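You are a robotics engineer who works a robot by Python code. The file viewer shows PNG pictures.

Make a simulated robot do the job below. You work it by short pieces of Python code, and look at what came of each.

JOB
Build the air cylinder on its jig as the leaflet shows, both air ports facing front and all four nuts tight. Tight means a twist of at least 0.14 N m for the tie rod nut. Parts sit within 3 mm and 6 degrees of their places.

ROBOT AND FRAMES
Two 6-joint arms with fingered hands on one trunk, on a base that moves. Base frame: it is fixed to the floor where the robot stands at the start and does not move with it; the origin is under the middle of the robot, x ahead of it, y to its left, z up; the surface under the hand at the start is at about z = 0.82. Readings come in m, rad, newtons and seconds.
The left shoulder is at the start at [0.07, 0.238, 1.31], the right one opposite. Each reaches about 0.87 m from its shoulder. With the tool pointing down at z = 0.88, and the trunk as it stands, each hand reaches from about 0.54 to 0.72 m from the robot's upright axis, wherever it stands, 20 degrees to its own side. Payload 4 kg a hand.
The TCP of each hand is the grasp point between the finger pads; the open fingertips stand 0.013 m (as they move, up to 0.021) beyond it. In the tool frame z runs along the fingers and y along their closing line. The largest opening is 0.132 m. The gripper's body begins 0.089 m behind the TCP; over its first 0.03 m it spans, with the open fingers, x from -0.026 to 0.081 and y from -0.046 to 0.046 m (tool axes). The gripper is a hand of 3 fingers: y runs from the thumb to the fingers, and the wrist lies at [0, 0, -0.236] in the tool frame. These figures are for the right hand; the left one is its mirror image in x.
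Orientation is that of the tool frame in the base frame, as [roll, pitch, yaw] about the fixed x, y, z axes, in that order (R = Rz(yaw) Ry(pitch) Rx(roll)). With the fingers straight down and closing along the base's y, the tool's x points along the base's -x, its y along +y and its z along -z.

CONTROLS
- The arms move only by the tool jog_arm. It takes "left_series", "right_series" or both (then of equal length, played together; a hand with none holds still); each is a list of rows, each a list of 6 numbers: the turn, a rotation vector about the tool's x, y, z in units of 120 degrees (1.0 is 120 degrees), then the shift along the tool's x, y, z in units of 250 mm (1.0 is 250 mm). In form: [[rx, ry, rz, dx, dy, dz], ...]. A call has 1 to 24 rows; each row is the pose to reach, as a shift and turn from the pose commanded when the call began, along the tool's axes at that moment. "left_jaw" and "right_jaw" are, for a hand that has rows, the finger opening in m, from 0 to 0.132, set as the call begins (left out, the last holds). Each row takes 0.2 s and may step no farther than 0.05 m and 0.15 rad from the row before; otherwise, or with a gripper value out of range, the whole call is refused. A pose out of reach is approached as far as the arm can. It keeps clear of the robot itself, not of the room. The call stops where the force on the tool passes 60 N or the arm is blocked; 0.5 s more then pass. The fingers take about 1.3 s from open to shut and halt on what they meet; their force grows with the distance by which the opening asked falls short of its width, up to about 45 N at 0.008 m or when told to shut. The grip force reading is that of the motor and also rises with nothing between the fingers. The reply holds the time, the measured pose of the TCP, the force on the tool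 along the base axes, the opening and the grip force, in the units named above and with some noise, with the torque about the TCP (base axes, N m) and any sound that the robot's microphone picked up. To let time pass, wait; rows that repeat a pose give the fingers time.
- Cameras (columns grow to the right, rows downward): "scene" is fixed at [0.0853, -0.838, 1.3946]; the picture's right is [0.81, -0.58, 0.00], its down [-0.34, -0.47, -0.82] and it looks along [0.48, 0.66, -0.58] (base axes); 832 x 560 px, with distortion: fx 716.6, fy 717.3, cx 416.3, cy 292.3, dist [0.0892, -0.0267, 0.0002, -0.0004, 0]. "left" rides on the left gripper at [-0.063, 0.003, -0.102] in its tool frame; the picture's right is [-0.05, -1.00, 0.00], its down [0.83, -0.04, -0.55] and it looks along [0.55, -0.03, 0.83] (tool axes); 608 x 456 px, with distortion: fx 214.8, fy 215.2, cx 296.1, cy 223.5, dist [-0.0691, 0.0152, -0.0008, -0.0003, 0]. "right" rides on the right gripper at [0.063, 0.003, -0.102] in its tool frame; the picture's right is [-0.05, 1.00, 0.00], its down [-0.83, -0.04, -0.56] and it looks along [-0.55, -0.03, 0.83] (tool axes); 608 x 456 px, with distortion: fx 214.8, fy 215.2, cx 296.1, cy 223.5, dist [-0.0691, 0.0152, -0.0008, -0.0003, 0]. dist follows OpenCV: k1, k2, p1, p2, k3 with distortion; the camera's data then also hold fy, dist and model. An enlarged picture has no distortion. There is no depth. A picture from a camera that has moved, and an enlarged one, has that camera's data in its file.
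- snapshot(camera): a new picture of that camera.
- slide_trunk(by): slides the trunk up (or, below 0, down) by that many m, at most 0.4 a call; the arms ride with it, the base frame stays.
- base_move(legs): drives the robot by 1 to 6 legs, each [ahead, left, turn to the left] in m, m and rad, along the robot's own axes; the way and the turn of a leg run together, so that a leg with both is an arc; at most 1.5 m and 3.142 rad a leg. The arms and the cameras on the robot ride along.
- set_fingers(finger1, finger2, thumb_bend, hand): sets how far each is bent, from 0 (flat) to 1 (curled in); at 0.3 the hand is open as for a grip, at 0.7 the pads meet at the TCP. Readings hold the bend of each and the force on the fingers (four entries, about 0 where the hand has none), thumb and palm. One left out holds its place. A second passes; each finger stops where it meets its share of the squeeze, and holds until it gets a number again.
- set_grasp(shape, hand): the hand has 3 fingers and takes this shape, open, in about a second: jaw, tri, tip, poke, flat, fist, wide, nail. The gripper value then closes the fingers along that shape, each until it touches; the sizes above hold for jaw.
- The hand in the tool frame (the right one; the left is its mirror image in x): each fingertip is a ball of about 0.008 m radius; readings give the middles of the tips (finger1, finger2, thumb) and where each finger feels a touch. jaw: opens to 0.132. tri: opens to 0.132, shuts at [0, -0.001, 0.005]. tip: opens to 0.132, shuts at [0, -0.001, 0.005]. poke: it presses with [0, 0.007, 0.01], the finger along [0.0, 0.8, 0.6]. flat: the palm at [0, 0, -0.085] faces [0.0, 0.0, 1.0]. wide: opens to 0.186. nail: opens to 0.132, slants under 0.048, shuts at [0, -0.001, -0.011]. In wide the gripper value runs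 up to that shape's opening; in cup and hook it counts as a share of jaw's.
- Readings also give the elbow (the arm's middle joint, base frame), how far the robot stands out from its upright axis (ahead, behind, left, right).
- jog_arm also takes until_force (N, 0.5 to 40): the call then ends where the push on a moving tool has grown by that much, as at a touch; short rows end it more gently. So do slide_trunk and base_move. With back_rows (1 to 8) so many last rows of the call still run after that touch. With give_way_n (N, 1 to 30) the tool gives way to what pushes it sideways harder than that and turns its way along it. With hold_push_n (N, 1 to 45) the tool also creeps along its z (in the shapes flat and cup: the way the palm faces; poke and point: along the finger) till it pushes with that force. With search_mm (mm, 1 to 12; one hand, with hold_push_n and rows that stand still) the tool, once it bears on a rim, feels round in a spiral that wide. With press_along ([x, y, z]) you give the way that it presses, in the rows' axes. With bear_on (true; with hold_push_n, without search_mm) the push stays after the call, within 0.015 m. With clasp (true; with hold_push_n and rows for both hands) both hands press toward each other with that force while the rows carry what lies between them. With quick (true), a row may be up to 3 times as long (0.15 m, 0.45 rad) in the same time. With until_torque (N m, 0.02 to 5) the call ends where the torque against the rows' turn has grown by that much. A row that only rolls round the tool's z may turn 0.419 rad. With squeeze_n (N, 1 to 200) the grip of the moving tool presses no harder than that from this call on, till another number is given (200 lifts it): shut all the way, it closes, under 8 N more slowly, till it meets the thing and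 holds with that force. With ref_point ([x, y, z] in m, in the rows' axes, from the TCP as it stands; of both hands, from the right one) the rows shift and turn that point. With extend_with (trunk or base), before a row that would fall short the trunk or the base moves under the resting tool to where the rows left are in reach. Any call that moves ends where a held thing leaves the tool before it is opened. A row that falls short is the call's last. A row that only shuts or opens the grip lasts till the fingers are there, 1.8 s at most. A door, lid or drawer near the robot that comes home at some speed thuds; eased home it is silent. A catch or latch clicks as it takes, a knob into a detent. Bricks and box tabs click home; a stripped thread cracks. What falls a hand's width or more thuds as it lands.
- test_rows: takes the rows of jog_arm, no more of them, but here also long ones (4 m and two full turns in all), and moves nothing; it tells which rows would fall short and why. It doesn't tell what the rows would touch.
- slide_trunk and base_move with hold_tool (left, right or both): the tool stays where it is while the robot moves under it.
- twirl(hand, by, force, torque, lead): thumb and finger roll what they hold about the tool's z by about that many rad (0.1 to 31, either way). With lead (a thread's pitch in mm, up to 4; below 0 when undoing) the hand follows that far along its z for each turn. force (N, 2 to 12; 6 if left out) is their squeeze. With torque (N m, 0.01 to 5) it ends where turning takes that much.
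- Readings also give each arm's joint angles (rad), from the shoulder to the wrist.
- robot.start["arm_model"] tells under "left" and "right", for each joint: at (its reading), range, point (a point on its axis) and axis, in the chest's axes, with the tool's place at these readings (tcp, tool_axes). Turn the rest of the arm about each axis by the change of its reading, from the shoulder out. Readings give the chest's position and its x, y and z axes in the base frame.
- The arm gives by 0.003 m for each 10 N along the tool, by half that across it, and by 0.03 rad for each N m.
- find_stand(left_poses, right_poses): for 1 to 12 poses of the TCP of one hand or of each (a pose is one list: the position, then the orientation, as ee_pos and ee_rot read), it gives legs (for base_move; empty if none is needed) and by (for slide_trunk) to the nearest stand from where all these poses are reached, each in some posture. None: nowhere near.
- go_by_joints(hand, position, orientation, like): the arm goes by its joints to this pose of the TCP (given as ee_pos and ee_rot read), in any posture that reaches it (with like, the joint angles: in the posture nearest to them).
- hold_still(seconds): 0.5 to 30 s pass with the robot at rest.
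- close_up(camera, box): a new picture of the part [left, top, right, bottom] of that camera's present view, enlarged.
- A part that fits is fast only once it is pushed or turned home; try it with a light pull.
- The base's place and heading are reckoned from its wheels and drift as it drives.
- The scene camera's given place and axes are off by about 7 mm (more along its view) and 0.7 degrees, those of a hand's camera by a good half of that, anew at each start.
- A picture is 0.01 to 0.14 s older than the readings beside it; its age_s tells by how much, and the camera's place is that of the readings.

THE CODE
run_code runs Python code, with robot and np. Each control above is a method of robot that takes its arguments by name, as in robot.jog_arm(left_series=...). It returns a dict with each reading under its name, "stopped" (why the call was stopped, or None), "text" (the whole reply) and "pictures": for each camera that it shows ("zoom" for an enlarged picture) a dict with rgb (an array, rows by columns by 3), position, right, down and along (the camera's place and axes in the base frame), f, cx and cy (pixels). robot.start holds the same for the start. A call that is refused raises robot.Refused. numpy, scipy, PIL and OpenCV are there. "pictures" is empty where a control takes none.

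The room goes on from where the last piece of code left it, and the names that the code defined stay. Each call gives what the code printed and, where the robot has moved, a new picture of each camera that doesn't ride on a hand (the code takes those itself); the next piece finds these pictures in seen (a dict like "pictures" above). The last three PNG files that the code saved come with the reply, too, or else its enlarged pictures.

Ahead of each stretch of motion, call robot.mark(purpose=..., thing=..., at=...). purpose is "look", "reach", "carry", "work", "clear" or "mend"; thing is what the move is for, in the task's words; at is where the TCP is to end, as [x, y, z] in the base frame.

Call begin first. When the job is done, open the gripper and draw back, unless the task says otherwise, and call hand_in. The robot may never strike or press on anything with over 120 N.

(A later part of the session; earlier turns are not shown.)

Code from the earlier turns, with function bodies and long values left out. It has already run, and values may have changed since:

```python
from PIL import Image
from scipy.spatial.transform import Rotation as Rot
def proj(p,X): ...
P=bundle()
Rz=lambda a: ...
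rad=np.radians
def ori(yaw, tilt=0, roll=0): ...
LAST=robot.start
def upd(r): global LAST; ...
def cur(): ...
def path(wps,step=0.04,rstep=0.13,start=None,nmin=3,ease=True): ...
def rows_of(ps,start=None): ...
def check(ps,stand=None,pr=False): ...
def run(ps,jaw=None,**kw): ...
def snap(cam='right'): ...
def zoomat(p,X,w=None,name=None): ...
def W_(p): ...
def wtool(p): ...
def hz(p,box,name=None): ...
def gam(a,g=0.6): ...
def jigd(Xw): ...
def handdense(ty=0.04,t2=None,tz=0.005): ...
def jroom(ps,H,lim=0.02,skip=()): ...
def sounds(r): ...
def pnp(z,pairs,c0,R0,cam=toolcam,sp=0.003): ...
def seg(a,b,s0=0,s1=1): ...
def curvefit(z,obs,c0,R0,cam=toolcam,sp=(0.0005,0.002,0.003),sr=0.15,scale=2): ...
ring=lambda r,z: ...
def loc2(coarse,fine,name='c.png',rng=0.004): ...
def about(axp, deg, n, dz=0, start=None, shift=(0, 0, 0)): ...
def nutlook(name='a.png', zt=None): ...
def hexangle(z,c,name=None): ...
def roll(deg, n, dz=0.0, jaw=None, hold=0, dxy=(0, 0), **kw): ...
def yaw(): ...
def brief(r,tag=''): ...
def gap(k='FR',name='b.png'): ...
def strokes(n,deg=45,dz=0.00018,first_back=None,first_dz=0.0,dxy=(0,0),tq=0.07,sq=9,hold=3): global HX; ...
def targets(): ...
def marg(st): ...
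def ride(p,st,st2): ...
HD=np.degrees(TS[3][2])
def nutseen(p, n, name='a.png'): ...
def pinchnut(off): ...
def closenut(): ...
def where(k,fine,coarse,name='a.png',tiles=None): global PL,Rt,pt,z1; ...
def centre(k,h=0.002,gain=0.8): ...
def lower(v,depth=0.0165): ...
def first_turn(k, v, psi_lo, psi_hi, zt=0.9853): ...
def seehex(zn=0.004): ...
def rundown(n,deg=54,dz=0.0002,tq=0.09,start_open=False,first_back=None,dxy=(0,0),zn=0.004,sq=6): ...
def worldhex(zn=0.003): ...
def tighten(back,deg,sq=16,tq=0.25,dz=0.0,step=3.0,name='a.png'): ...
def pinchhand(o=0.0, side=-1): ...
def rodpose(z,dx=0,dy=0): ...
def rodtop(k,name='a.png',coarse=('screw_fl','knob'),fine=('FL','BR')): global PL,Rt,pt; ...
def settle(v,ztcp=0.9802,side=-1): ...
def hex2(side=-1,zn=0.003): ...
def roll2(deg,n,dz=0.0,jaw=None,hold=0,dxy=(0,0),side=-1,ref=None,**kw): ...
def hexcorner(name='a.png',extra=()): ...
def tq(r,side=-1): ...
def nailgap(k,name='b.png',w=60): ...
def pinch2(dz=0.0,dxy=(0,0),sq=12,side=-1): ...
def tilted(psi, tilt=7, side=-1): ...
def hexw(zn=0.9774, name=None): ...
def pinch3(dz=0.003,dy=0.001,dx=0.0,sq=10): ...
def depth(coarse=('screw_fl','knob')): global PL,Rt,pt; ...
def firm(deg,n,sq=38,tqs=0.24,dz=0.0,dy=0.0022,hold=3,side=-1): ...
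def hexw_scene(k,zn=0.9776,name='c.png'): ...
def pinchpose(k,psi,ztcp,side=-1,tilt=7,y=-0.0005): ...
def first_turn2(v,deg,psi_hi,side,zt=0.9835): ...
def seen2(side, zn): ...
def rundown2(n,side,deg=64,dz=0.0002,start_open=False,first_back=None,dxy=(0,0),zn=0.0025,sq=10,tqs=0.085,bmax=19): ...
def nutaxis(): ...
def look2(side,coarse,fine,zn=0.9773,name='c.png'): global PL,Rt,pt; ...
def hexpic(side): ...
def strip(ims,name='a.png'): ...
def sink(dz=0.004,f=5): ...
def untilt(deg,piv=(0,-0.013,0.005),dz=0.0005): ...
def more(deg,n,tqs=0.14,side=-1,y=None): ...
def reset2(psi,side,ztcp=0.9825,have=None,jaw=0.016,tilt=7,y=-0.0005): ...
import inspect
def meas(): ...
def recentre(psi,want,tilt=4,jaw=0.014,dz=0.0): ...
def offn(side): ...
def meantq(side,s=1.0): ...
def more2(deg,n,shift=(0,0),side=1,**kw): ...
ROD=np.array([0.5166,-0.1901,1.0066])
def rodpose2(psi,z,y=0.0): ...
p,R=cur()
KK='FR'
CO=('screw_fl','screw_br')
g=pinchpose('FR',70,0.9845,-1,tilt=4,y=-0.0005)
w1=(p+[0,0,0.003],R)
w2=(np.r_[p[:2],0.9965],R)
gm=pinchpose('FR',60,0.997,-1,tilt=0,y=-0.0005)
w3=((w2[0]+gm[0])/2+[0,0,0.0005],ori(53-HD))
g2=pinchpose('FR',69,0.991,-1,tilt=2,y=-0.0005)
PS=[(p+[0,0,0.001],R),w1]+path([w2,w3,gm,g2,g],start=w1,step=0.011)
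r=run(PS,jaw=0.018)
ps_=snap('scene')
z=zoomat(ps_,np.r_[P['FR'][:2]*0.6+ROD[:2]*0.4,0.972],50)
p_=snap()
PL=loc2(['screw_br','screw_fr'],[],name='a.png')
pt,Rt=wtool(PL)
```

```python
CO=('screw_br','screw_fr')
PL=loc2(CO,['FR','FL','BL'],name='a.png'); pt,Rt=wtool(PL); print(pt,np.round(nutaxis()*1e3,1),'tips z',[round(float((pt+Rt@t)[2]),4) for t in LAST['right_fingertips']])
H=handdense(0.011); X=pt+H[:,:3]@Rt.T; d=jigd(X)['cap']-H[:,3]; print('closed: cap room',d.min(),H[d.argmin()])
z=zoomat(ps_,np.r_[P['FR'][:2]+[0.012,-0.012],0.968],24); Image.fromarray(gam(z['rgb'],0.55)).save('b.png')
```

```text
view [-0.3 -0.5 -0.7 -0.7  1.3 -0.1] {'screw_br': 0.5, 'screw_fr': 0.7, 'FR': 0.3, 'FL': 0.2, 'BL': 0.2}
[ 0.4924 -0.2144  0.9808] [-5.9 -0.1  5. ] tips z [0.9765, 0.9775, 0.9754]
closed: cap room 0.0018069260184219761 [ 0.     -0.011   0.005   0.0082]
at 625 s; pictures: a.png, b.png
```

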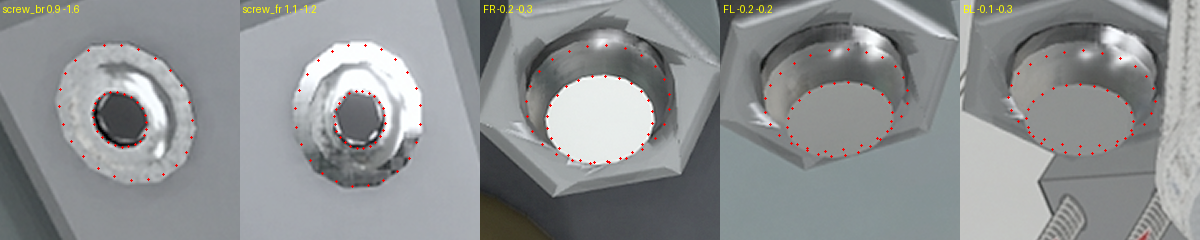

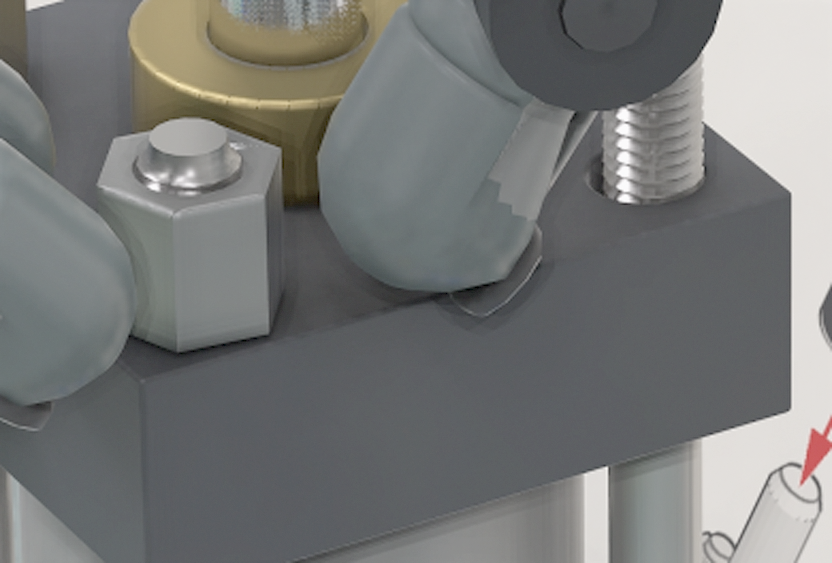

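```python
robot.mark(purpose='work',thing='tie rod nut',at=[float(x) for x in cur()[0]])
p,R=cur(); axp=np.array([-0.006,-0.0004,0.005])
r=run([(p,R)]*3+about(axp,-40,5,dz=-0.0005),jaw=0.002,squeeze_n=12,until_torque=0.12); brief(r,'stroke'); print(sounds(r),r['right_fingertips'],'tq %.3f'%tq(r,-1))
ax,w,b=look2(-1,CO,[]); offn(-1)
```

```text
stroke t 627.6 yaw 29 z 0.9800 F [-0.6, -2.9, -0.5] Tz 0.04 op 0.0032 ff [0.1, 7.4, 10.2]  
['right_touch: [-, [-0.0092, 0.0063, 0.005], [-0.0024, -0.0054, 0.0043]]'] [[0.0121, -0.0002, 0.002], [-0.0121, 0.0104, 0.0055], [0.0003, -0.0109, 0.0047]] tq 0.052
view [ 0.4  0.1  0.   0.1 -0.4 -0.3] {'screw_br': 0.2, 'screw_fr': 0.5}
axis [-5.4  0.8  5.1] tcp z 0.9796 w 4.0 b 3
off along 0.7 across 1.0
at 628 s; pictures: scene, c.png
```

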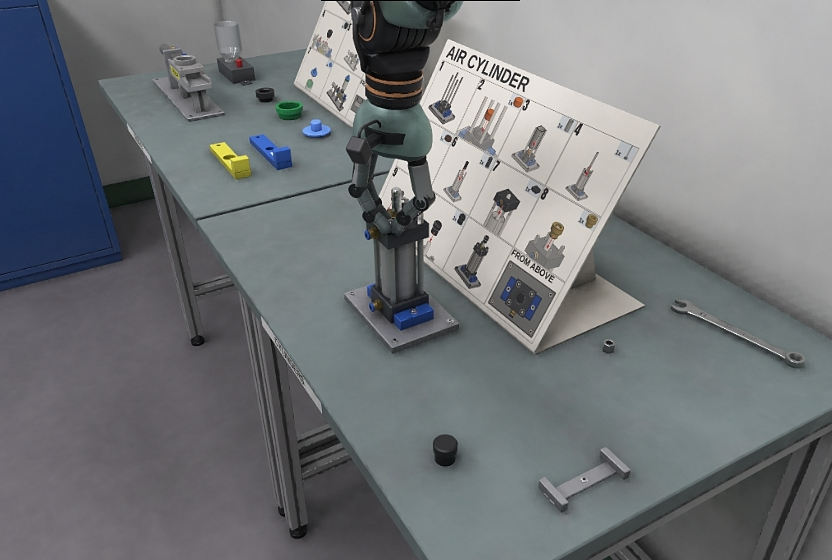

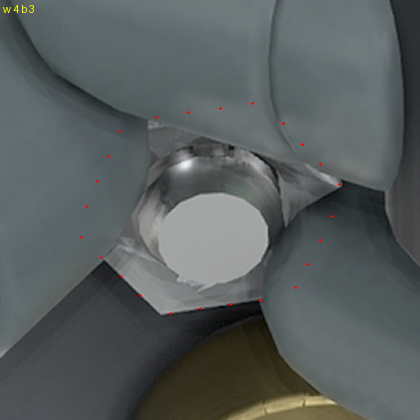

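```python
def windback(psi,ztcp,tilt=3,jaw=0.016,side=-1,want=None,up=0.003):
    pm,Rm=meas(); p,R=cur(); c=pm+Rm@nutaxis(); want=np.array(want or [side*0.006,-0.0005,0.005]); zr=ztcp+(pm[2]-pt[2])
    d=(psi-HD-yaw()+180)%360-180; n=max(2,int(np.ceil(abs(d)/7.9))); Rg=tilted(psi,tilt); R0=Rz(rad(-d))@Rg; sl=Slerp([0,1],Rot.from_matrix([R,R0])); ps=[(p+[0,0,0.001],R)]
    for i in range(n):
        s=(i+1)/n; Ri=Rz(rad(d*s))@sl(s).as_matrix(); q=c-Ri@want; q[2]=p[2]+(zr-p[2])*s+up*min(1,2.5*np.sin(np.pi*min(s+0.12,1))); ps.append((q,Ri))
    r=run(ps,jaw=jaw,squeeze_n=5); brief(r,'back'); print('   ',sounds(r),r['right_fingertips']); return r
from scipy.spatial.transform import Slerp
r=windback(89,0.9815,tilt=3)
ax,w,b=look2(-1,CO,[]); offn(-1); print('tips z',[round(float((pt+Rt@t)[2]),4) for t in LAST['right_fingertips']])
ps_=snap('scene'); z=zoomat(ps_,np.r_[P['FR'][:2]*0.7+ROD[:2]*0.3,0.972],40); Image.fromarray(gam(z['rgb'],0.55)).save('a.png')
```

```text
back t 629.8 yaw 89 z 0.9824 F [0.6, -0.4, 1.0] Tz 0.02 op 0.0161 ff [0.0, 0.0, 0.1]  
    [] [[0.0123, 0.0143, 0.0055], [-0.0124, 0.0159, 0.0046], [0.0003, -0.0169, 0.0035]]
view [-0.6 -0.1 -0.2 -0.3  0.7  0.5] {'screw_br': 0.4, 'screw_fr': 0.5}
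axis [-5.2 -0.3  5. ] tcp z 0.9834 w 4.0 b 4
off along -0.1 across 0.9
tips z [0.9788, 0.9797, 0.9789]
at 630 s; pictures: scene, c.png, a.png
```

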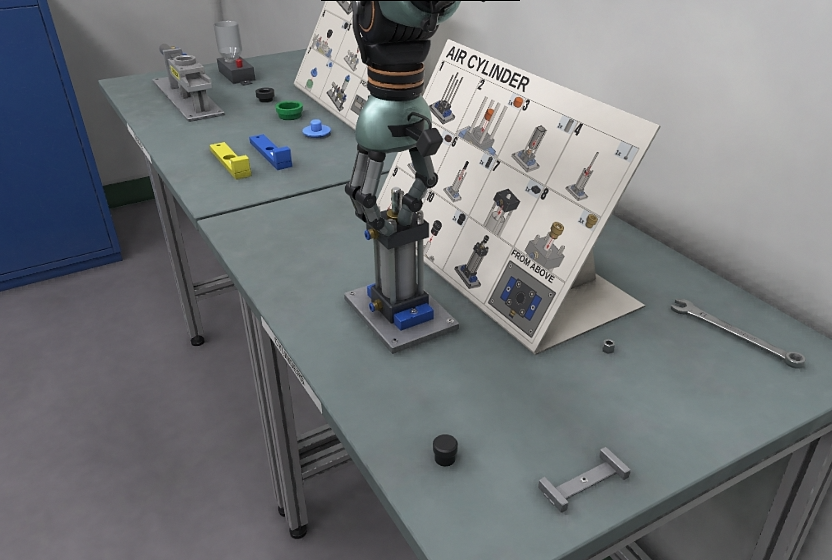

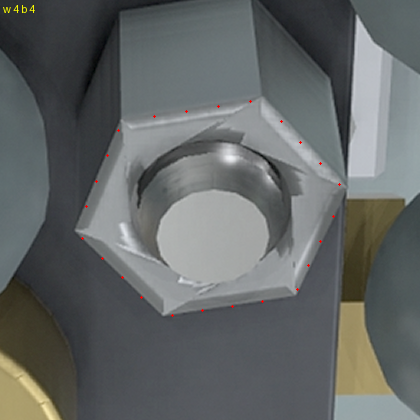

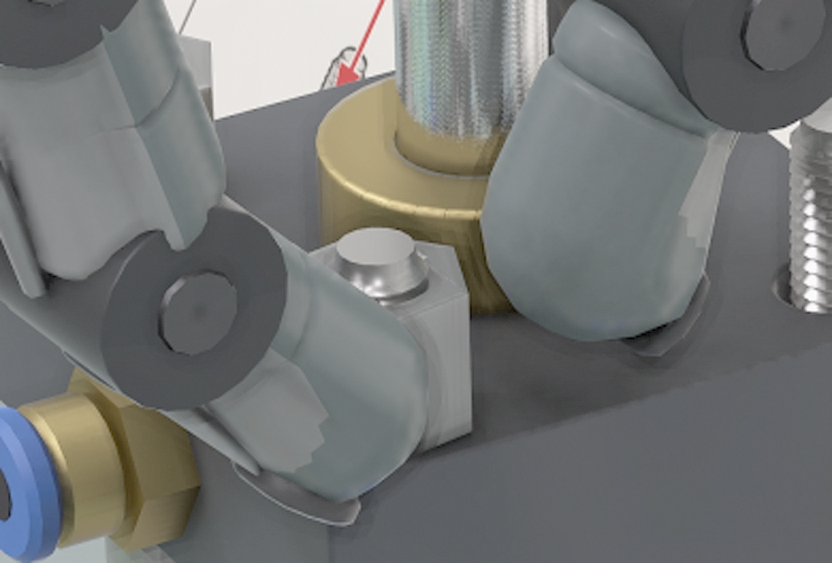

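```python
p,R=cur(); h=R@np.array([0.0007,0,0]); h[2]=0
r=run([(p+h+[0,0,-0.002],R),(p+h+[0,0,-0.0032],R)],until_force=4); brief(r,'down')
p,R=cur()
r=run([(p,R)]*3+about(axp,-30,5,dz=-0.0008),jaw=0.002,squeeze_n=16,until_torque=0.11); brief(r,'stroke'); print(sounds(r),r['right_fingertips'],'tq %.3f'%tq(r,-1))
ax,w,b=look2(-1,CO,[]); offn(-1); print('tips z',[round(float((pt+Rt@t)[2]),4) for t in LAST['right_fingertips']])
```

```text
down t 630.7 yaw 89 z 0.9800 F [-0.4, 0.6, 0.6] Tz 0.05 op 0.016 ff [0.0, 0.0, 1.3]  
stroke t 633.1 yaw 59 z 0.9793 F [0.4, -3.4, 0.3] Tz -0.04 op 0.006 ff [0.0, 8.3, 14.2]  
['right_touch: [-, [-0.0089, 0.0067, 0.0044], [-0.0027, -0.0045, 0.0035]]'] [[0.0126, -0.001, 0.0019], [-0.0118, 0.0122, 0.0053], [0.0001, -0.0094, 0.0029]] tq -0.029
view [-0.3 -0.2 -0.4 -0.5  0.4  0. ] {'screw_br': 0.6, 'screw_fr': 0.5}
axis [-6.8  0.7  5. ] tcp z 0.9781 w 33.0 b 3
off along -0.2 across -1.2
tips z [0.9762, 0.9735, 0.9747]
at 633 s; pictures: scene, c.png
```

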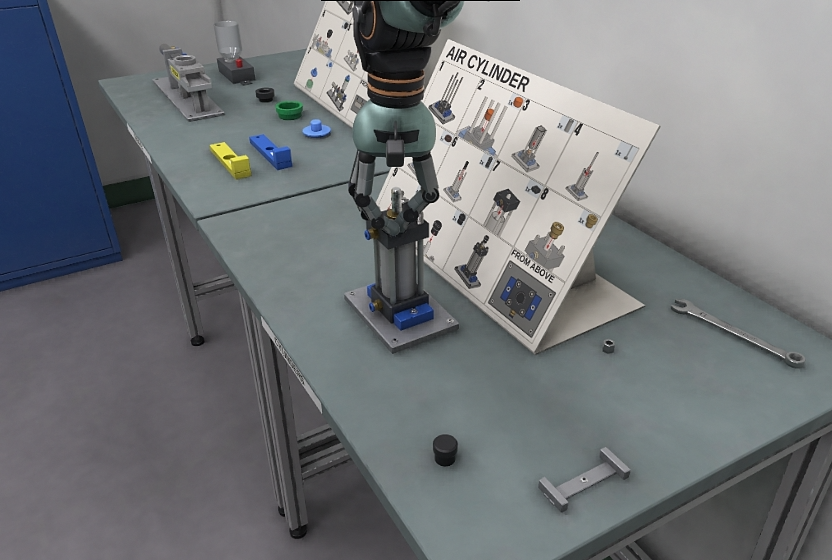

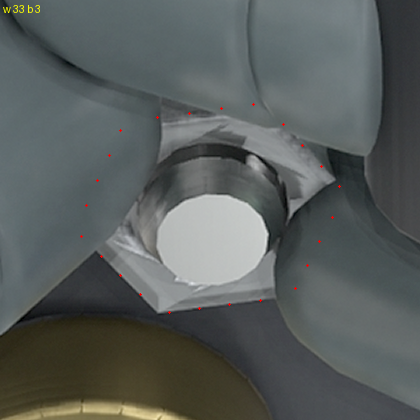

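```python
r=run(about(np.array([-0.0064,0.0005,0.005]),-31,4,dz=0.0008),until_torque=0.11); brief(r,'stroke'); print(sounds(r),r['right_fingertips'],'tq %.3f'%tq(r,-1))
ax,w,b=look2(-1,CO,[]); offn(-1); print('tips z',[round(float((pt+Rt@t)[2]),4) for t in LAST['right_fingertips']])
```

```text
stroke t 634.3 yaw 28 z 0.9789 F [1.1, -2.5, 0.2] Tz -0.03 op 0.006 ff [0.1, 8.8, 13.0]  
['right_touch: [-, [-0.0093, 0.007, 0.0048], [-0.0023, -0.0053, 0.0033]]'] [[0.0126, -0.001, 0.0019], [-0.0118, 0.0122, 0.0053], [0.0001, -0.0094, 0.0029]] tq -0.013
view [ 0.6  0.6  0.   0.8 -1.1 -0.3] {'screw_br': 0.8, 'screw_fr': 0.9}
axis [-7.7  0.   4.9] tcp z 0.9786 w 2.0 b 3
off along -0.3 across -2.3
tips z [0.9768, 0.9739, 0.9753]
at 635 s; pictures: scene, c.png
```

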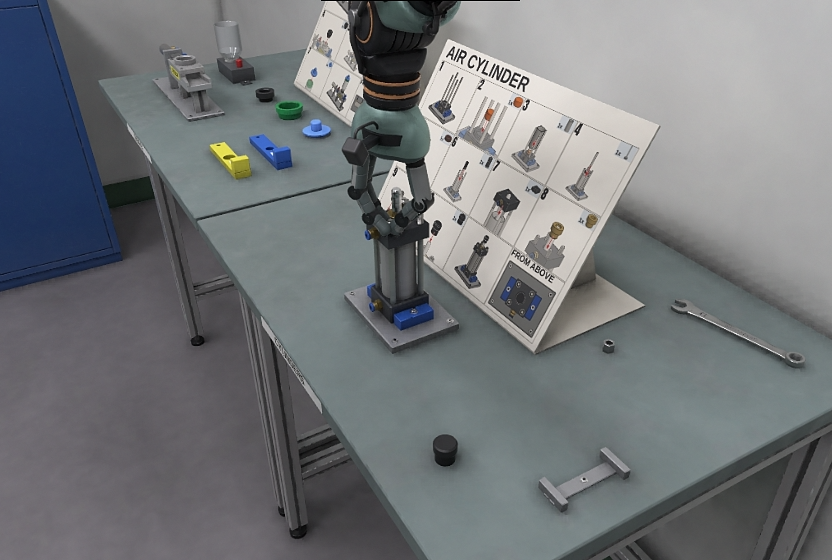

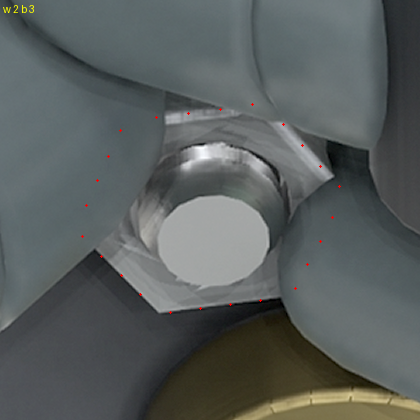

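```python
def tipsz(): print('tips z',[round(float((pt+Rt@t)[2]),4) for t in LAST['right_fingertips']])
ax,w,b=look2(-1,CO,[KK]); offn(-1)
r=windback(87,0.9792,tilt=3,up=0.0035)
ax,w,b=look2(-1,CO,[KK]); offn(-1); tipsz()
```

```text
view [ 0.2  0.6  0.5  0.2  0.3 -0.1] {'screw_br': 0.4, 'screw_fr': 0.6, 'FR': 0.8}
axis [-7.1  0.1  5. ] tcp z 0.9779 w 1.0 b 2
off along -0.5 across -1.7
back t 637.9 yaw 87 z 0.9817 F [0.1, -0.7, 0.2] Tz -0.01 op 0.0148 ff [0.0, 0.0, 0.0]  
    [] [[0.0119, 0.0156, 0.0056], [-0.0129, 0.0159, 0.006], [0.0, -0.0172, 0.004]]
view [ 0.3 -0.3 -0.4 -0.4 -0.4 -0.2] {'screw_br': 0.3, 'screw_fr': 0.5, 'FR': 0.1}
axis [-4.8 -0.9  5. ] tcp z 0.9810 w 1.0 b 3
off along -0.9 across 1.4
tips z [0.9761, 0.9759, 0.9762]
at 638 s; pictures: scene, c.png
```

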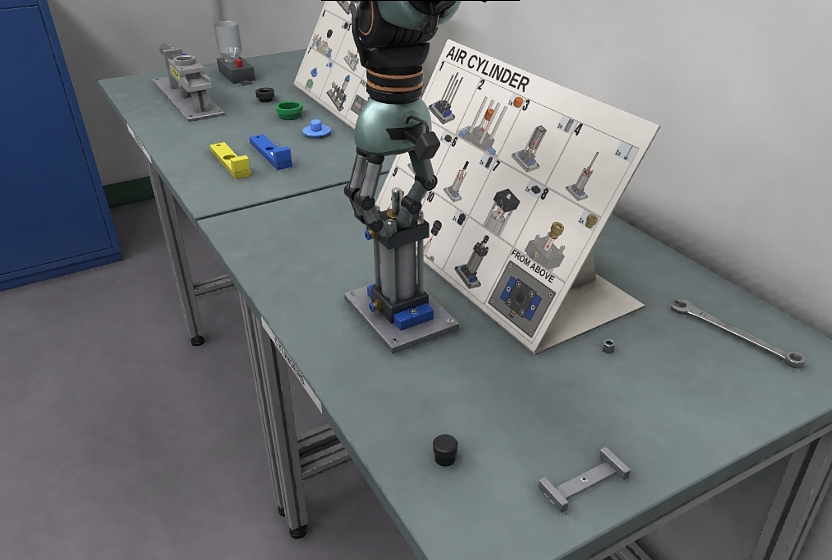

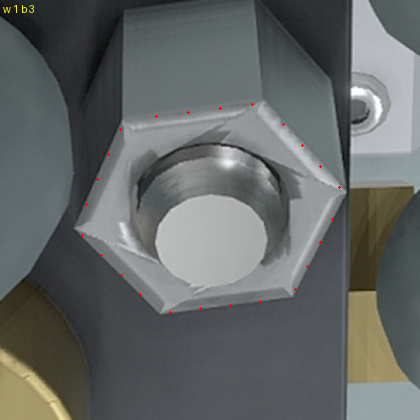

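```python
p,R=cur(); axq=np.array([-0.0058,0.0005,0.005]); s0=(p+[0,0,-0.0008],R)
r=run([s0]*3+about(axq,-30,5,dz=-0.0003,start=s0),jaw=0.002,squeeze_n=16,until_torque=0.11); brief(r,'stroke'); print(sounds(r),r['right_fingertips'],'tq %.3f'%tq(r,-1))
ax,w,b=look2(-1,CO,[KK]); offn(-1); tipsz()
```

```text
stroke t 640.5 yaw 56 z 0.9802 F [2.8, -1.0, 0.3] Tz 0.04 op 0.0046 ff [0.0, 9.3, 12.9]  
['right_touch: [-, [-0.0096, 0.0063, 0.0048], [-0.0014, -0.0057, 0.0043]]'] [[0.0119, -0.0016, 0.0007], [-0.0121, 0.0114, 0.0055], [0.0002, -0.0116, 0.0028]] tq 0.059
view [ 0.1  0.3  0.   0.2 -0.5  0.1] {'screw_br': 0.5, 'screw_fr': 0.3, 'FR': 0.2}
axis [-5.5  0.3  5.1] tcp z 0.9798 w 30.0 b 2
off along 0.1 across 0.6
tips z [0.9789, 0.975, 0.9765]
at 641 s; pictures: scene, c.png
```

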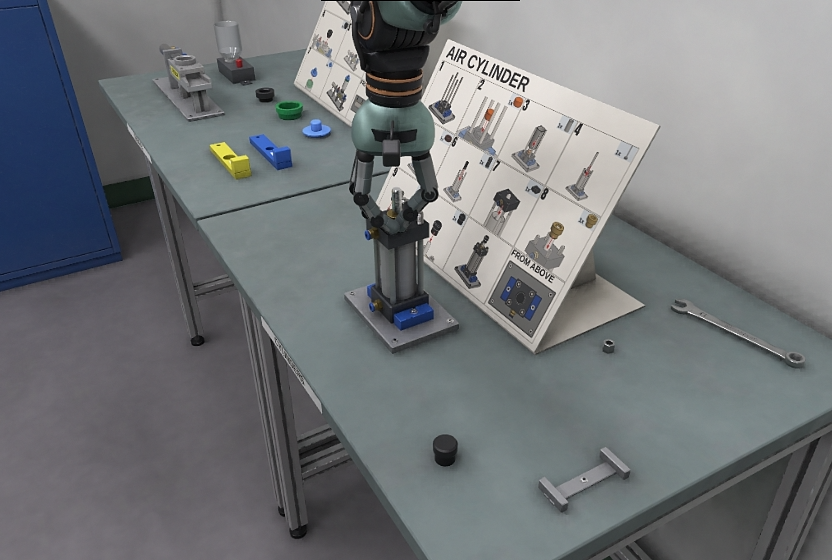

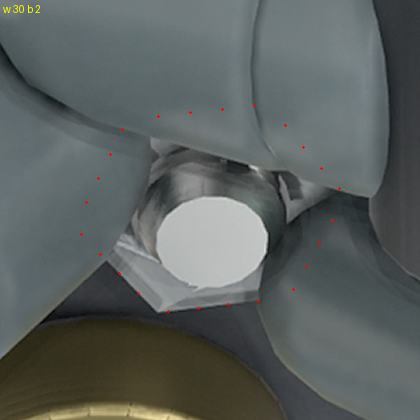

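```python
r=run(about(np.array([-0.0056,0.0003,0.005]),-28,5,dz=-0.0005),until_torque=0.11); brief(r,'stroke'); print(sounds(r),r['right_fingertips'],'tq %.3f'%tq(r,-1))
ax,w,b=look2(-1,CO,[KK]); offn(-1); tipsz()
ps_=snap('scene'); z=zoomat(ps_,np.r_[P['FR'][:2],0.972],30); Image.fromarray(gam(z['rgb'],0.55)).save('a.png')
```

```text
stroke t 641.9 yaw 29 z 0.9800 F [2.9, -1.8, 2.1] Tz 0.06 op 0.0047 ff [0.1, 9.7, 13.2]  
['right_touch: [-, [-0.0086, 0.006, 0.005], [-0.002, -0.0044, 0.0041]]'] [[0.0119, -0.0016, 0.0007], [-0.0121, 0.0114, 0.0055], [0.0002, -0.0116, 0.0028]] tq 0.080
view [-0.3  0.4 -0.1  0.1 -0.2  0.5] {'screw_br': 0.5, 'screw_fr': 0.4, 'FR': 0.5}
axis [-6.   0.2  5.1] tcp z 0.9799 w 5.0 b 5
off along 0.3 across 0.1
tips z [0.979, 0.9751, 0.9766]
at 642 s; pictures: scene, c.png, a.png
```

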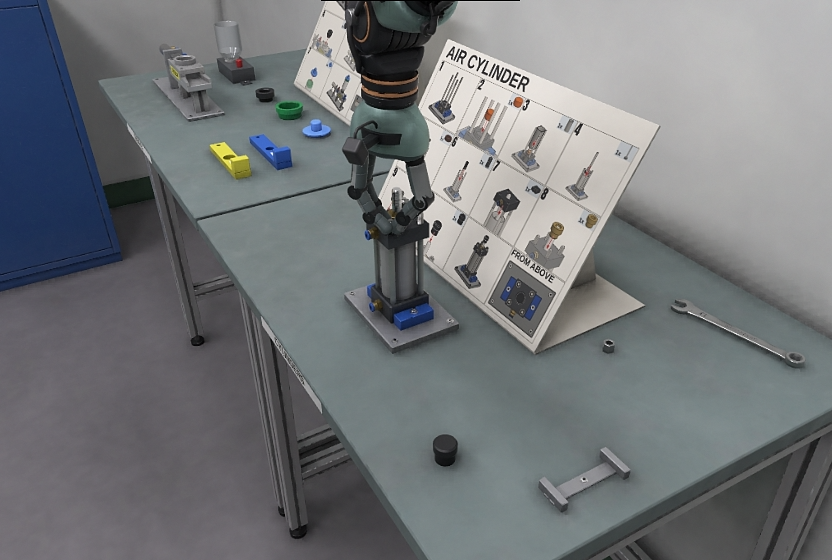

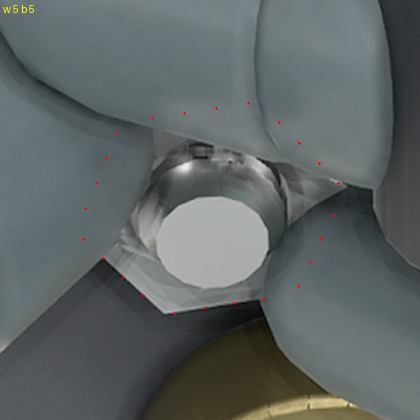

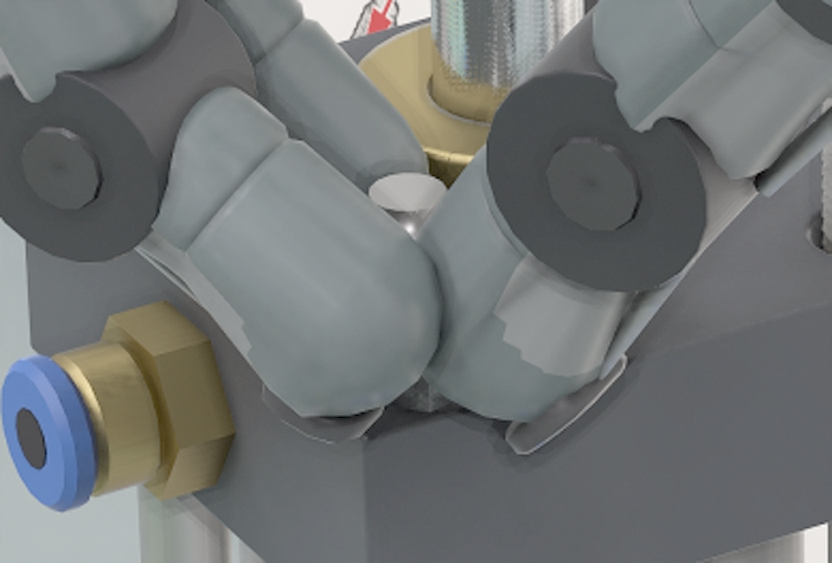

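```python
r=windback(89,0.9795,tilt=4,up=0.0035,want=[-0.0064,-0.0003,0.005])
ax,w,b=look2(-1,CO,[KK]); offn(-1); tipsz()
```

```text
back t 644.2 yaw 88 z 0.9808 F [0.9, -0.6, 3.0] Tz 0.0 op 0.0175 ff [0.0, 0.1, 0.0]  
    [] [[0.0129, 0.0152, 0.0049], [-0.0117, 0.0163, 0.0054], [0.0006, -0.0172, 0.004]]
view [ 0.1 -0.3 -0.3 -0.4 -0.4  0.1] {'screw_br': 0.2, 'screw_fr': 0.4, 'FR': 0.2}
axis [-6.  -0.3  5. ] tcp z 0.9798 w 6.0 b 6
off along 0.3 across -0.3
tips z [0.9758, 0.9755, 0.9747]
at 644 s; pictures: scene, c.png
```

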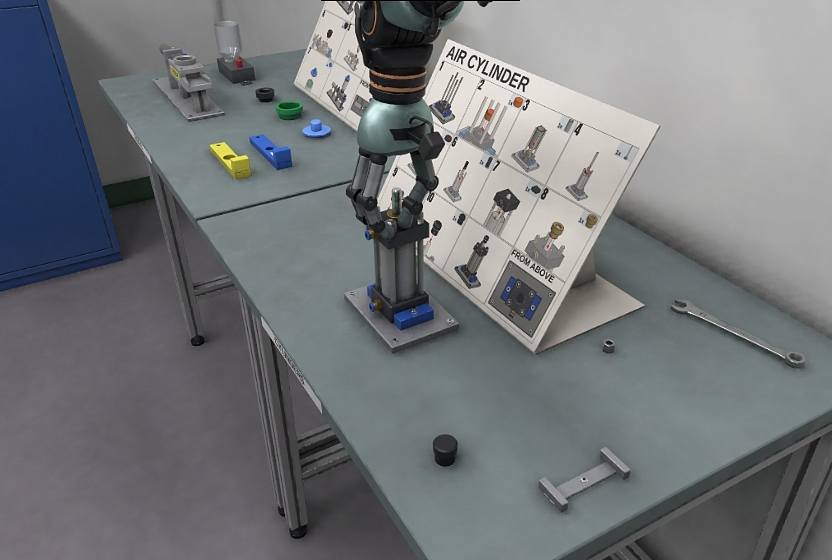

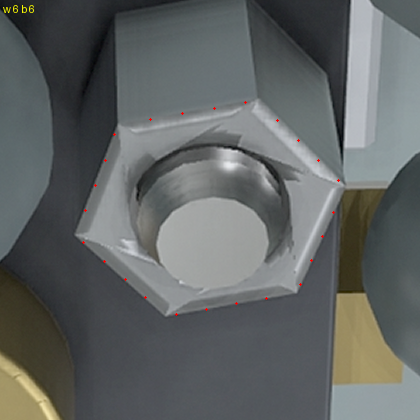

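```python
r=pinch3(dz=0.0015,dy=0.0,dx=-0.001,sq=14)
ax,w,b=look2(-1,CO,[KK]); offn(-1); tipsz()
```

```text
pinch t 646.3 yaw 89 z 0.9789 F [10.8, 1.9, 2.1] Tz -0.02 op 0.0001 ff [0.0, 5.9, 12.3]  
    ['right_touch: [-, [-0.0086, -0.0001, 0.001], [0.0004, -0.0015, 0.0032]]'] [[0.0119, -0.0062, 0.001], [-0.0127, -0.0066, 0.0005], [0.0003, -0.0051, 0.0028]]
view [-0.4 -0.1 -0.3 -0.7 -1.2  0.8] {'screw_br': 1.1, 'screw_fr': 0.4, 'FR': 1.6}
axis [-3.7  3.6  5.3] tcp z 0.9769 w 30.0 b 30
off along -3.5 across 9.1
tips z [0.9755, 0.9762, 0.9738]
at 646 s; pictures: scene, c.png
```

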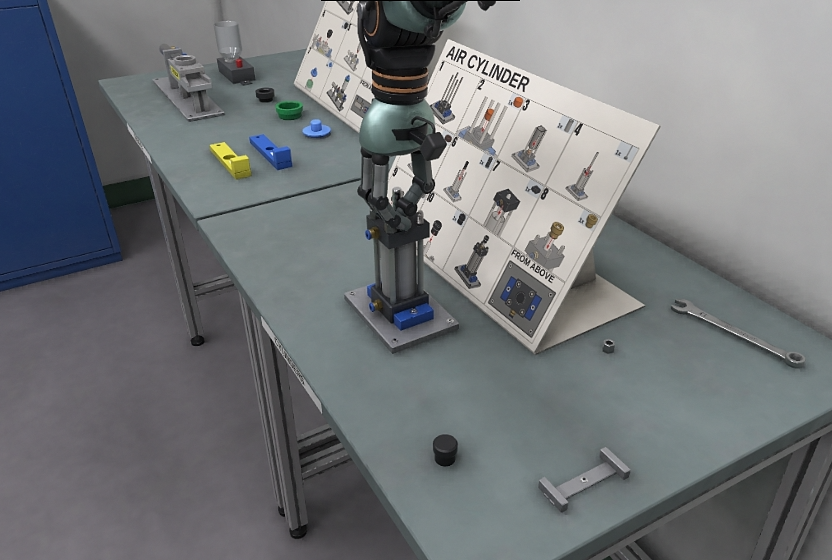

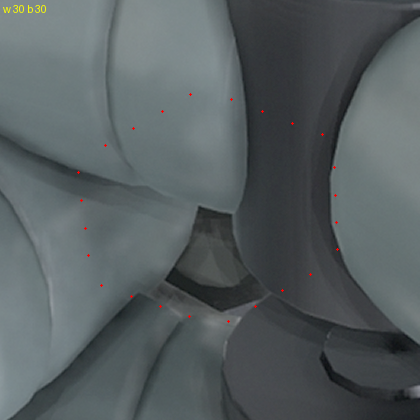

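```python
ps_=snap('scene'); z=zoomat(ps_,np.r_[P['FR'][:2]*0.7+ROD[:2]*0.3,0.975],44); Image.fromarray(gam(z['rgb'],0.55)).save('a.png')
Image.fromarray(gam(hz(PL,(226,160,366,265))['rgb'],0.6)).save('b.png')
print(cur()[0],meas()[0],LAST['right_bend'],LAST['right_finger forces'])
```

```text
[ 0.4955 -0.224   0.9789] [ 0.4955 -0.224   0.9789] [0.76, 0.77, 0.72] [0.0, 5.9, 0.0, 0.0, 12.3, 0.0]
at 646 s; pictures: a.png, b.png
```

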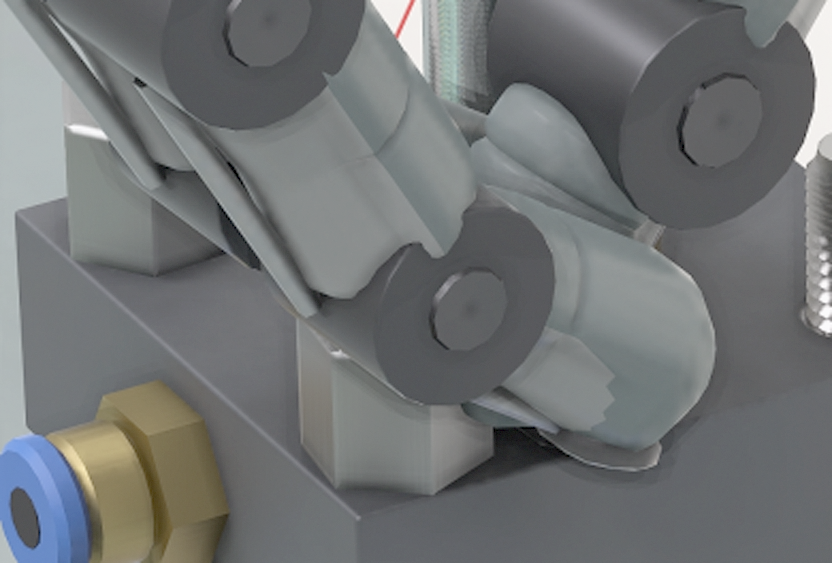

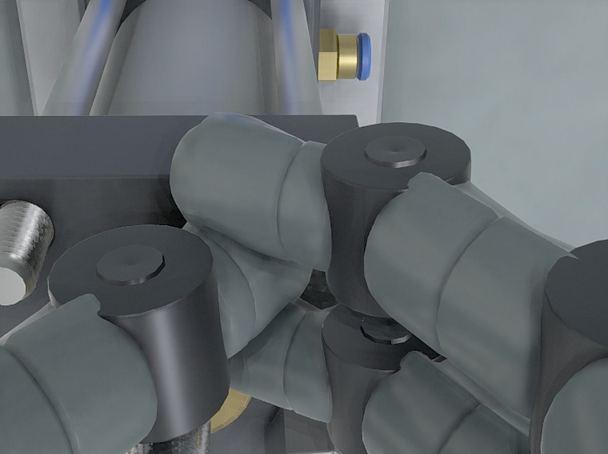

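```python
robot.mark(purpose='mend',thing='tie rod nut',at=[float(x) for x in cur()[0]])
p,R=cur()
r=run([(p,R),(p,R),(p+[0,0,0.001],R),(p+[0,0,0.002],R)],jaw=0.015,squeeze_n=4); brief(r,'open'); print(sounds(r),r['right_fingertips'])
ax,w,b=look2(-1,CO,[KK]); offn(-1); tipsz()
ps_=snap('scene'); z=zoomat(ps_,np.r_[P['FR'][:2]*0.7+ROD[:2]*0.3,0.972],40); Image.fromarray(gam(z['rgb'],0.55)).save('a.png')
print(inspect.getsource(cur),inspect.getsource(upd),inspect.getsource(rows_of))
```

```text
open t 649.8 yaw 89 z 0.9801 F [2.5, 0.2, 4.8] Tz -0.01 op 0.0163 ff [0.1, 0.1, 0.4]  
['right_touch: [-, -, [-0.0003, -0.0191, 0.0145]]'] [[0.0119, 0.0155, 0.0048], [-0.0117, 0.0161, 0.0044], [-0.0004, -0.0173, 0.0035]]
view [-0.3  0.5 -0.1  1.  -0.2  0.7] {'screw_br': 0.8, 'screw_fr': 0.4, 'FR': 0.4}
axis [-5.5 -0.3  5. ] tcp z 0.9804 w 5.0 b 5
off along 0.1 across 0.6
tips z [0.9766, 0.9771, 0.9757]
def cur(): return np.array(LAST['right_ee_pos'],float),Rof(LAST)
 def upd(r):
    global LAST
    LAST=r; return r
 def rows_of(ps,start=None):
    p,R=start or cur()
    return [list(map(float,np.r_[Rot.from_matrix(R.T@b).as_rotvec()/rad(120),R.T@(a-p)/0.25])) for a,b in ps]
at 650 s; pictures: scene, c.png, a.png
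```

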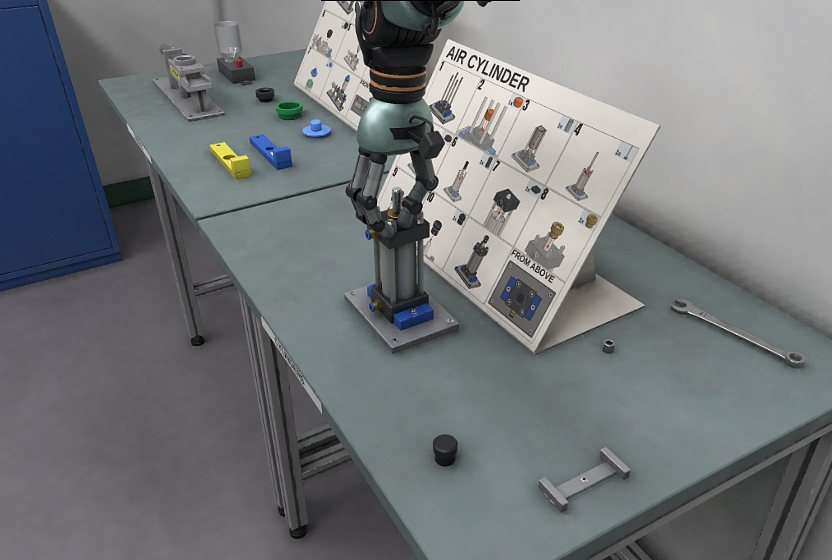

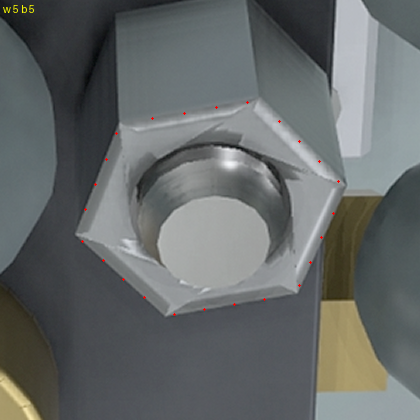

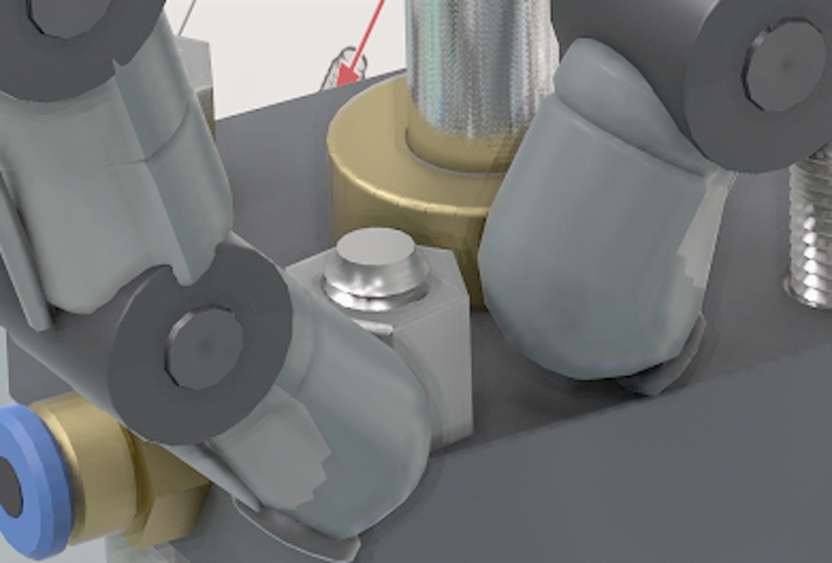

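```python
robot.mark(purpose='work',thing='tie rod nut',at=[float(x) for x in cur()[0]])
p,R=cur()
r=run([(p+[0,0,0.0012],R),(p+[0,0,0.0018],R)]); brief(r,'ease')
p,R=cur()
r=run([(p,R)]*3,jaw=0.002,squeeze_n=4); brief(r,'close'); print(sounds(r),r['right_fingertips'])
ax,w,b=look2(-1,CO,[KK]); offn(-1); tipsz()
```

```text
ease t 650.2 yaw 89 z 0.9805 F [-0.6, 0.3, -1.1] Tz 0.01 op 0.0164 ff [0.1, 0.1, 0.1]  
close t 651.3 yaw 89 z 0.9806 F [0.6, 0.4, -0.1] Tz 0.06 op 0.0044 ff [0.0, 1.6, 1.3]  
['right_touch: [-, [-0.0084, 0.0054, 0.0044], [-0.0034, -0.0059, 0.0048]]'] [[0.0122, 0.0072, 0.0037], [-0.0121, 0.0105, 0.0066], [0.0003, -0.0122, 0.0047]]
view [-0.1 -0.3 -0.3 -0.5  0.7 -0.1] {'screw_br': 0.2, 'screw_fr': 0.5, 'FR': 0.4}
axis [-6.  -0.3  5. ] tcp z 0.9806 w 5.0 b 5
off along 0.5 across 0.2
tips z [0.9774, 0.9749, 0.9751]
at 651 s; pictures: scene, c.png
```

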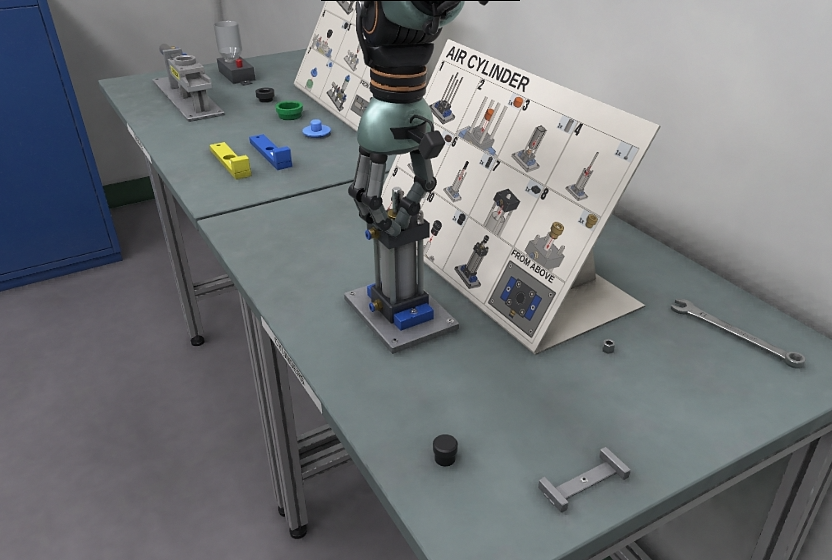

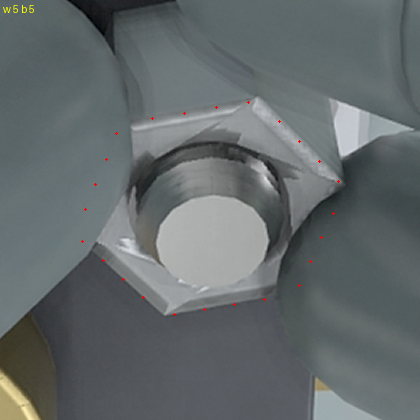

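```python
r=firm(12,3,sq=30,dy=0.001,dz=0.0012,side=-1,tqs=0.26)
ax,w,b=look2(-1,CO,[KK]); offn(-1); tipsz()
```

```text
turn t 652.9 yaw 77 z 0.9800 F [6.6, -2.0, 2.2] Tz 0.02 op 0.003 ff [0.0, 17.9, 28.8]  
    ['right_touch: [-, [-0.0094, 0.0063, 0.0048], [-0.0009, -0.005, 0.003]]'] [[0.0122, -0.0036, -0.0009], [-0.0122, 0.0104, 0.0045], [0.0004, -0.0084, 0.0035]] grip 29.6 tq 0.062 None
view [-0.4  0.  -0.4  0.1  1.1  0.1] {'screw_br': 0.6, 'screw_fr': 0.5, 'FR': 0.3}
axis [-5.9  0.5  5. ] tcp z 0.9790 w 52.0 b 4
off along -0.4 across -0.3
tips z [0.9796, 0.9753, 0.9749]
at 653 s; pictures: scene, c.png
```

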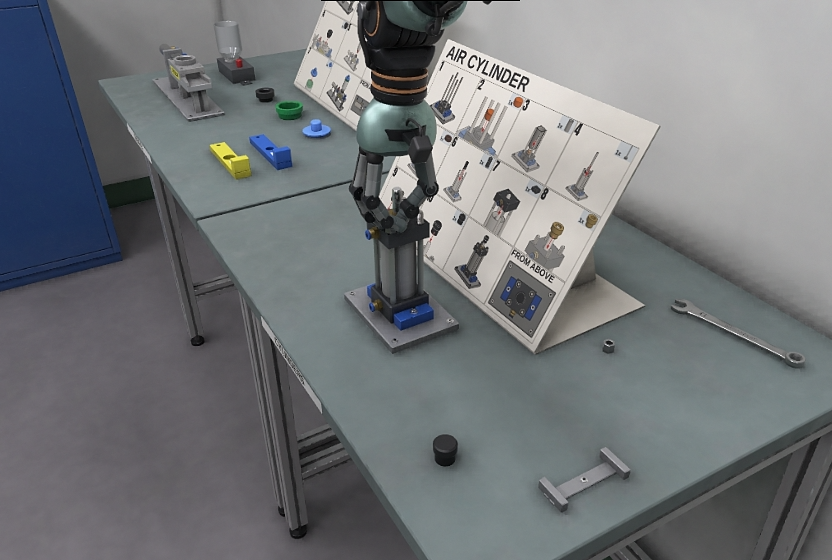

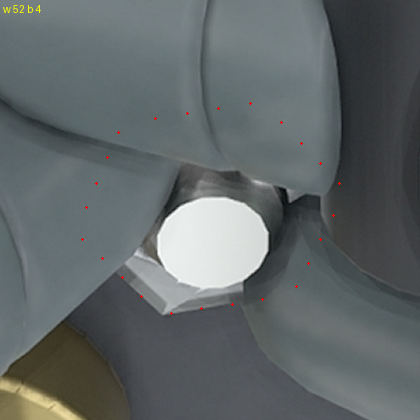

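```python
r=more2(14,3,side=-1,until_torque=0.17)
ax,w,b=look2(-1,CO,[KK]); offn(-1); tipsz()
```

```text
turn t 653.8 yaw 63 z 0.9789 F [4.4, -2.6, -0.3] Tz 0.07 op 0.0031 ff [0.0, 18.2, 27.9]  
    ['right_touch: [-, [-0.0103, 0.0061, 0.0047], [0.0, -0.0049, 0.0023]]'] [[0.0122, -0.0036, -0.0009], [-0.0122, 0.0104, 0.0045], [0.0004, -0.0084, 0.0035]] tq 0.100 F tool [ 0.3 -5.1 -0.1]
view [ 0.  -0.2 -0.4 -0.3 -0.2  0.1] {'screw_br': 0.5, 'screw_fr': 0.7, 'FR': 0.2}
axis [-6.   0.6  5.1] tcp z 0.9796 w 42.0 b 7
off along -0.3 across -0.3
tips z [0.9801, 0.9759, 0.9755]
at 654 s; pictures: scene, c.png
```

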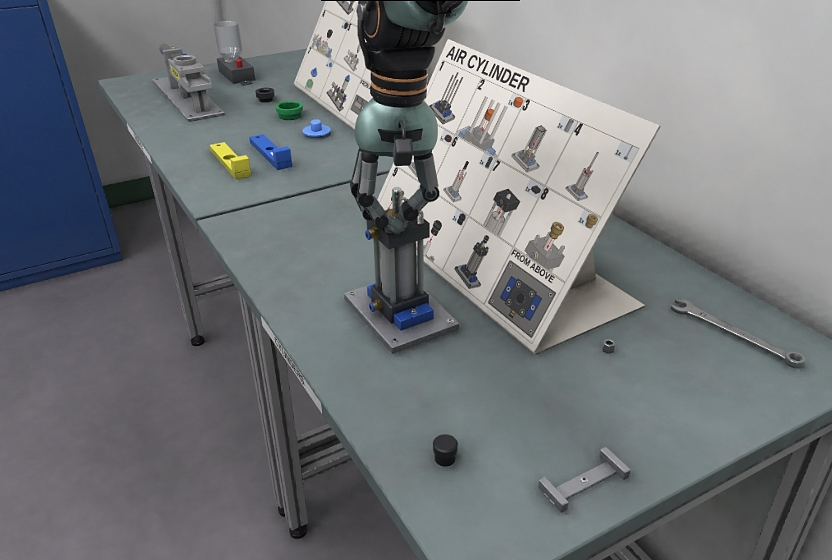

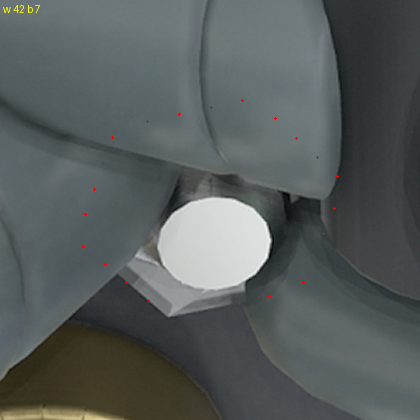

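```python
def more3(deg,n,shift=(0,0,0),side=-1,**kw):
    p,R=cur(); c=p+R@nutaxis(); h=R@np.array([shift[0],shift[1],0]); h[2]=-shift[2]; ps=[]
    for i in range(n):
        s=(i+1)/n; Q=Rz(rad(-deg*s)); ps.append((c+Q@(p+h*min(1,2*s)-c),Q@R))
    r=run(ps,**kw); brief(r,'turn'); F=np.array(r['right_force']); pm,Rm=meas()
    print('   ',sounds(r),r['right_fingertips'],'tq %.3f'%(r['right_ft_torque'][2]-np.cross(Rm@nutaxis(),F)[2]),'F tool',np.round(Rm.T@F,1)); return r
r=more3(14,3,shift=(0,0.0004,0.0008),squeeze_n=34,until_torque=0.17)
ax,w,b=look2(-1,CO,[KK]); offn(-1); tipsz()
```

```text
turn t 654.9 yaw 49 z 0.9792 F [4.6, -3.6, 2.3] Tz 0.14 op 0.0027 ff [0.1, 20.5, 31.6]  
    ['right_touch: [-, [-0.0096, 0.0058, 0.0044], [-0.0005, -0.0045, 0.0029]]'] [[0.0118, -0.0051, -0.0014], [-0.0122, 0.0104, 0.0045], [0.0004, -0.0084, 0.0035]] tq 0.176 F tool [-0.3 -5.7 -2.7]
view [-0.5  0.4 -0.1  0.6  0.5  0.4] {'screw_br': 0.4, 'screw_fr': 0.2, 'FR': 0.2}
axis [-6.1  0.5  5.1] tcp z 0.9791 w 30.0 b 9
off along -0.3 across -0.5
tips z [0.98, 0.9754, 0.975]
at 655 s; pictures: scene, c.png
```

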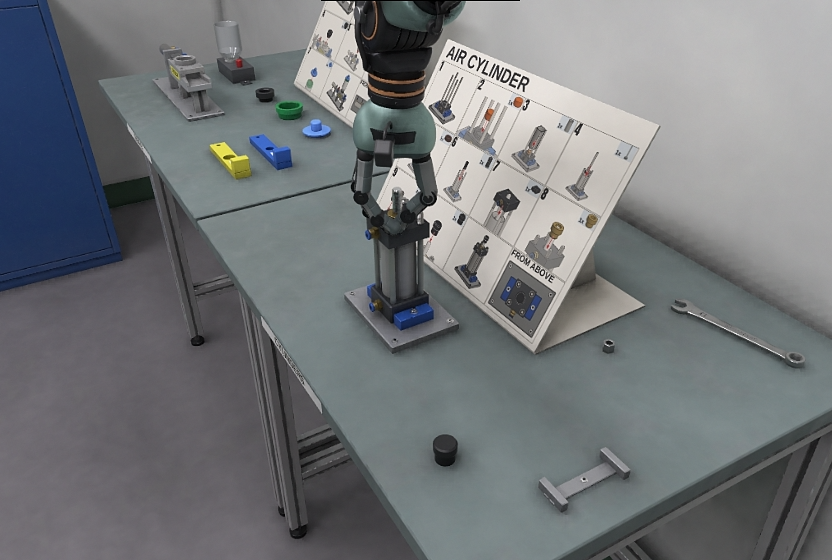

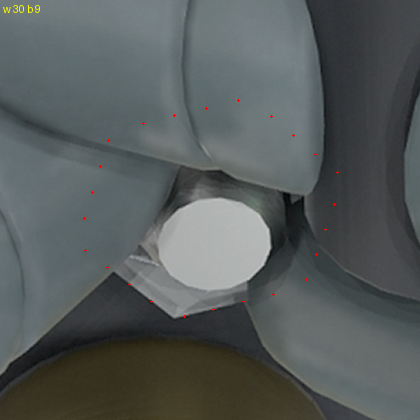

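```python
r=more3(10,3,until_torque=0.15)
r=meantq(-1,0.5)
ax,w,b=look2(-1,CO,[KK]); offn(-1); tipsz()
```

```text
turn t 655.8 yaw 39 z 0.9797 F [3.6, -2.8, 0.0] Tz 0.12 op 0.0027 ff [0.0, 20.4, 30.6]  
    ['right_touch: [-, [-0.0101, 0.0065, 0.0044], [0.0004, -0.0058, 0.0036]]'] [[0.0118, -0.0051, -0.0014], [-0.0122, 0.0104, 0.0045], [0.0004, -0.0084, 0.0035]] tq 0.148 F tool [-1.  -4.4 -0.3]
mean F [ 4.6 -3.6  0.2] T [ 0.   -0.04  0.15] about nut 0.186 clock 656.3 [[0.0118, -0.0051, -0.0014], [-0.0122, 0.0104, 0.0045], [0.0004, -0.0084, 0.0035]] [0.0, 20.3, 0.1, 0.0, 31.1, 0.0]
view [-0.4  0.  -0.2 -0.1  0.5  0.2] {'screw_br': 0.3, 'screw_fr': 0.2, 'FR': 0.1}
axis [-6.4  0.5  5.1] tcp z 0.9792 w 24.0 b 13
off along -0.2 across -0.7
tips z [0.9803, 0.9755, 0.9752]
at 656 s; pictures: scene, c.png
```

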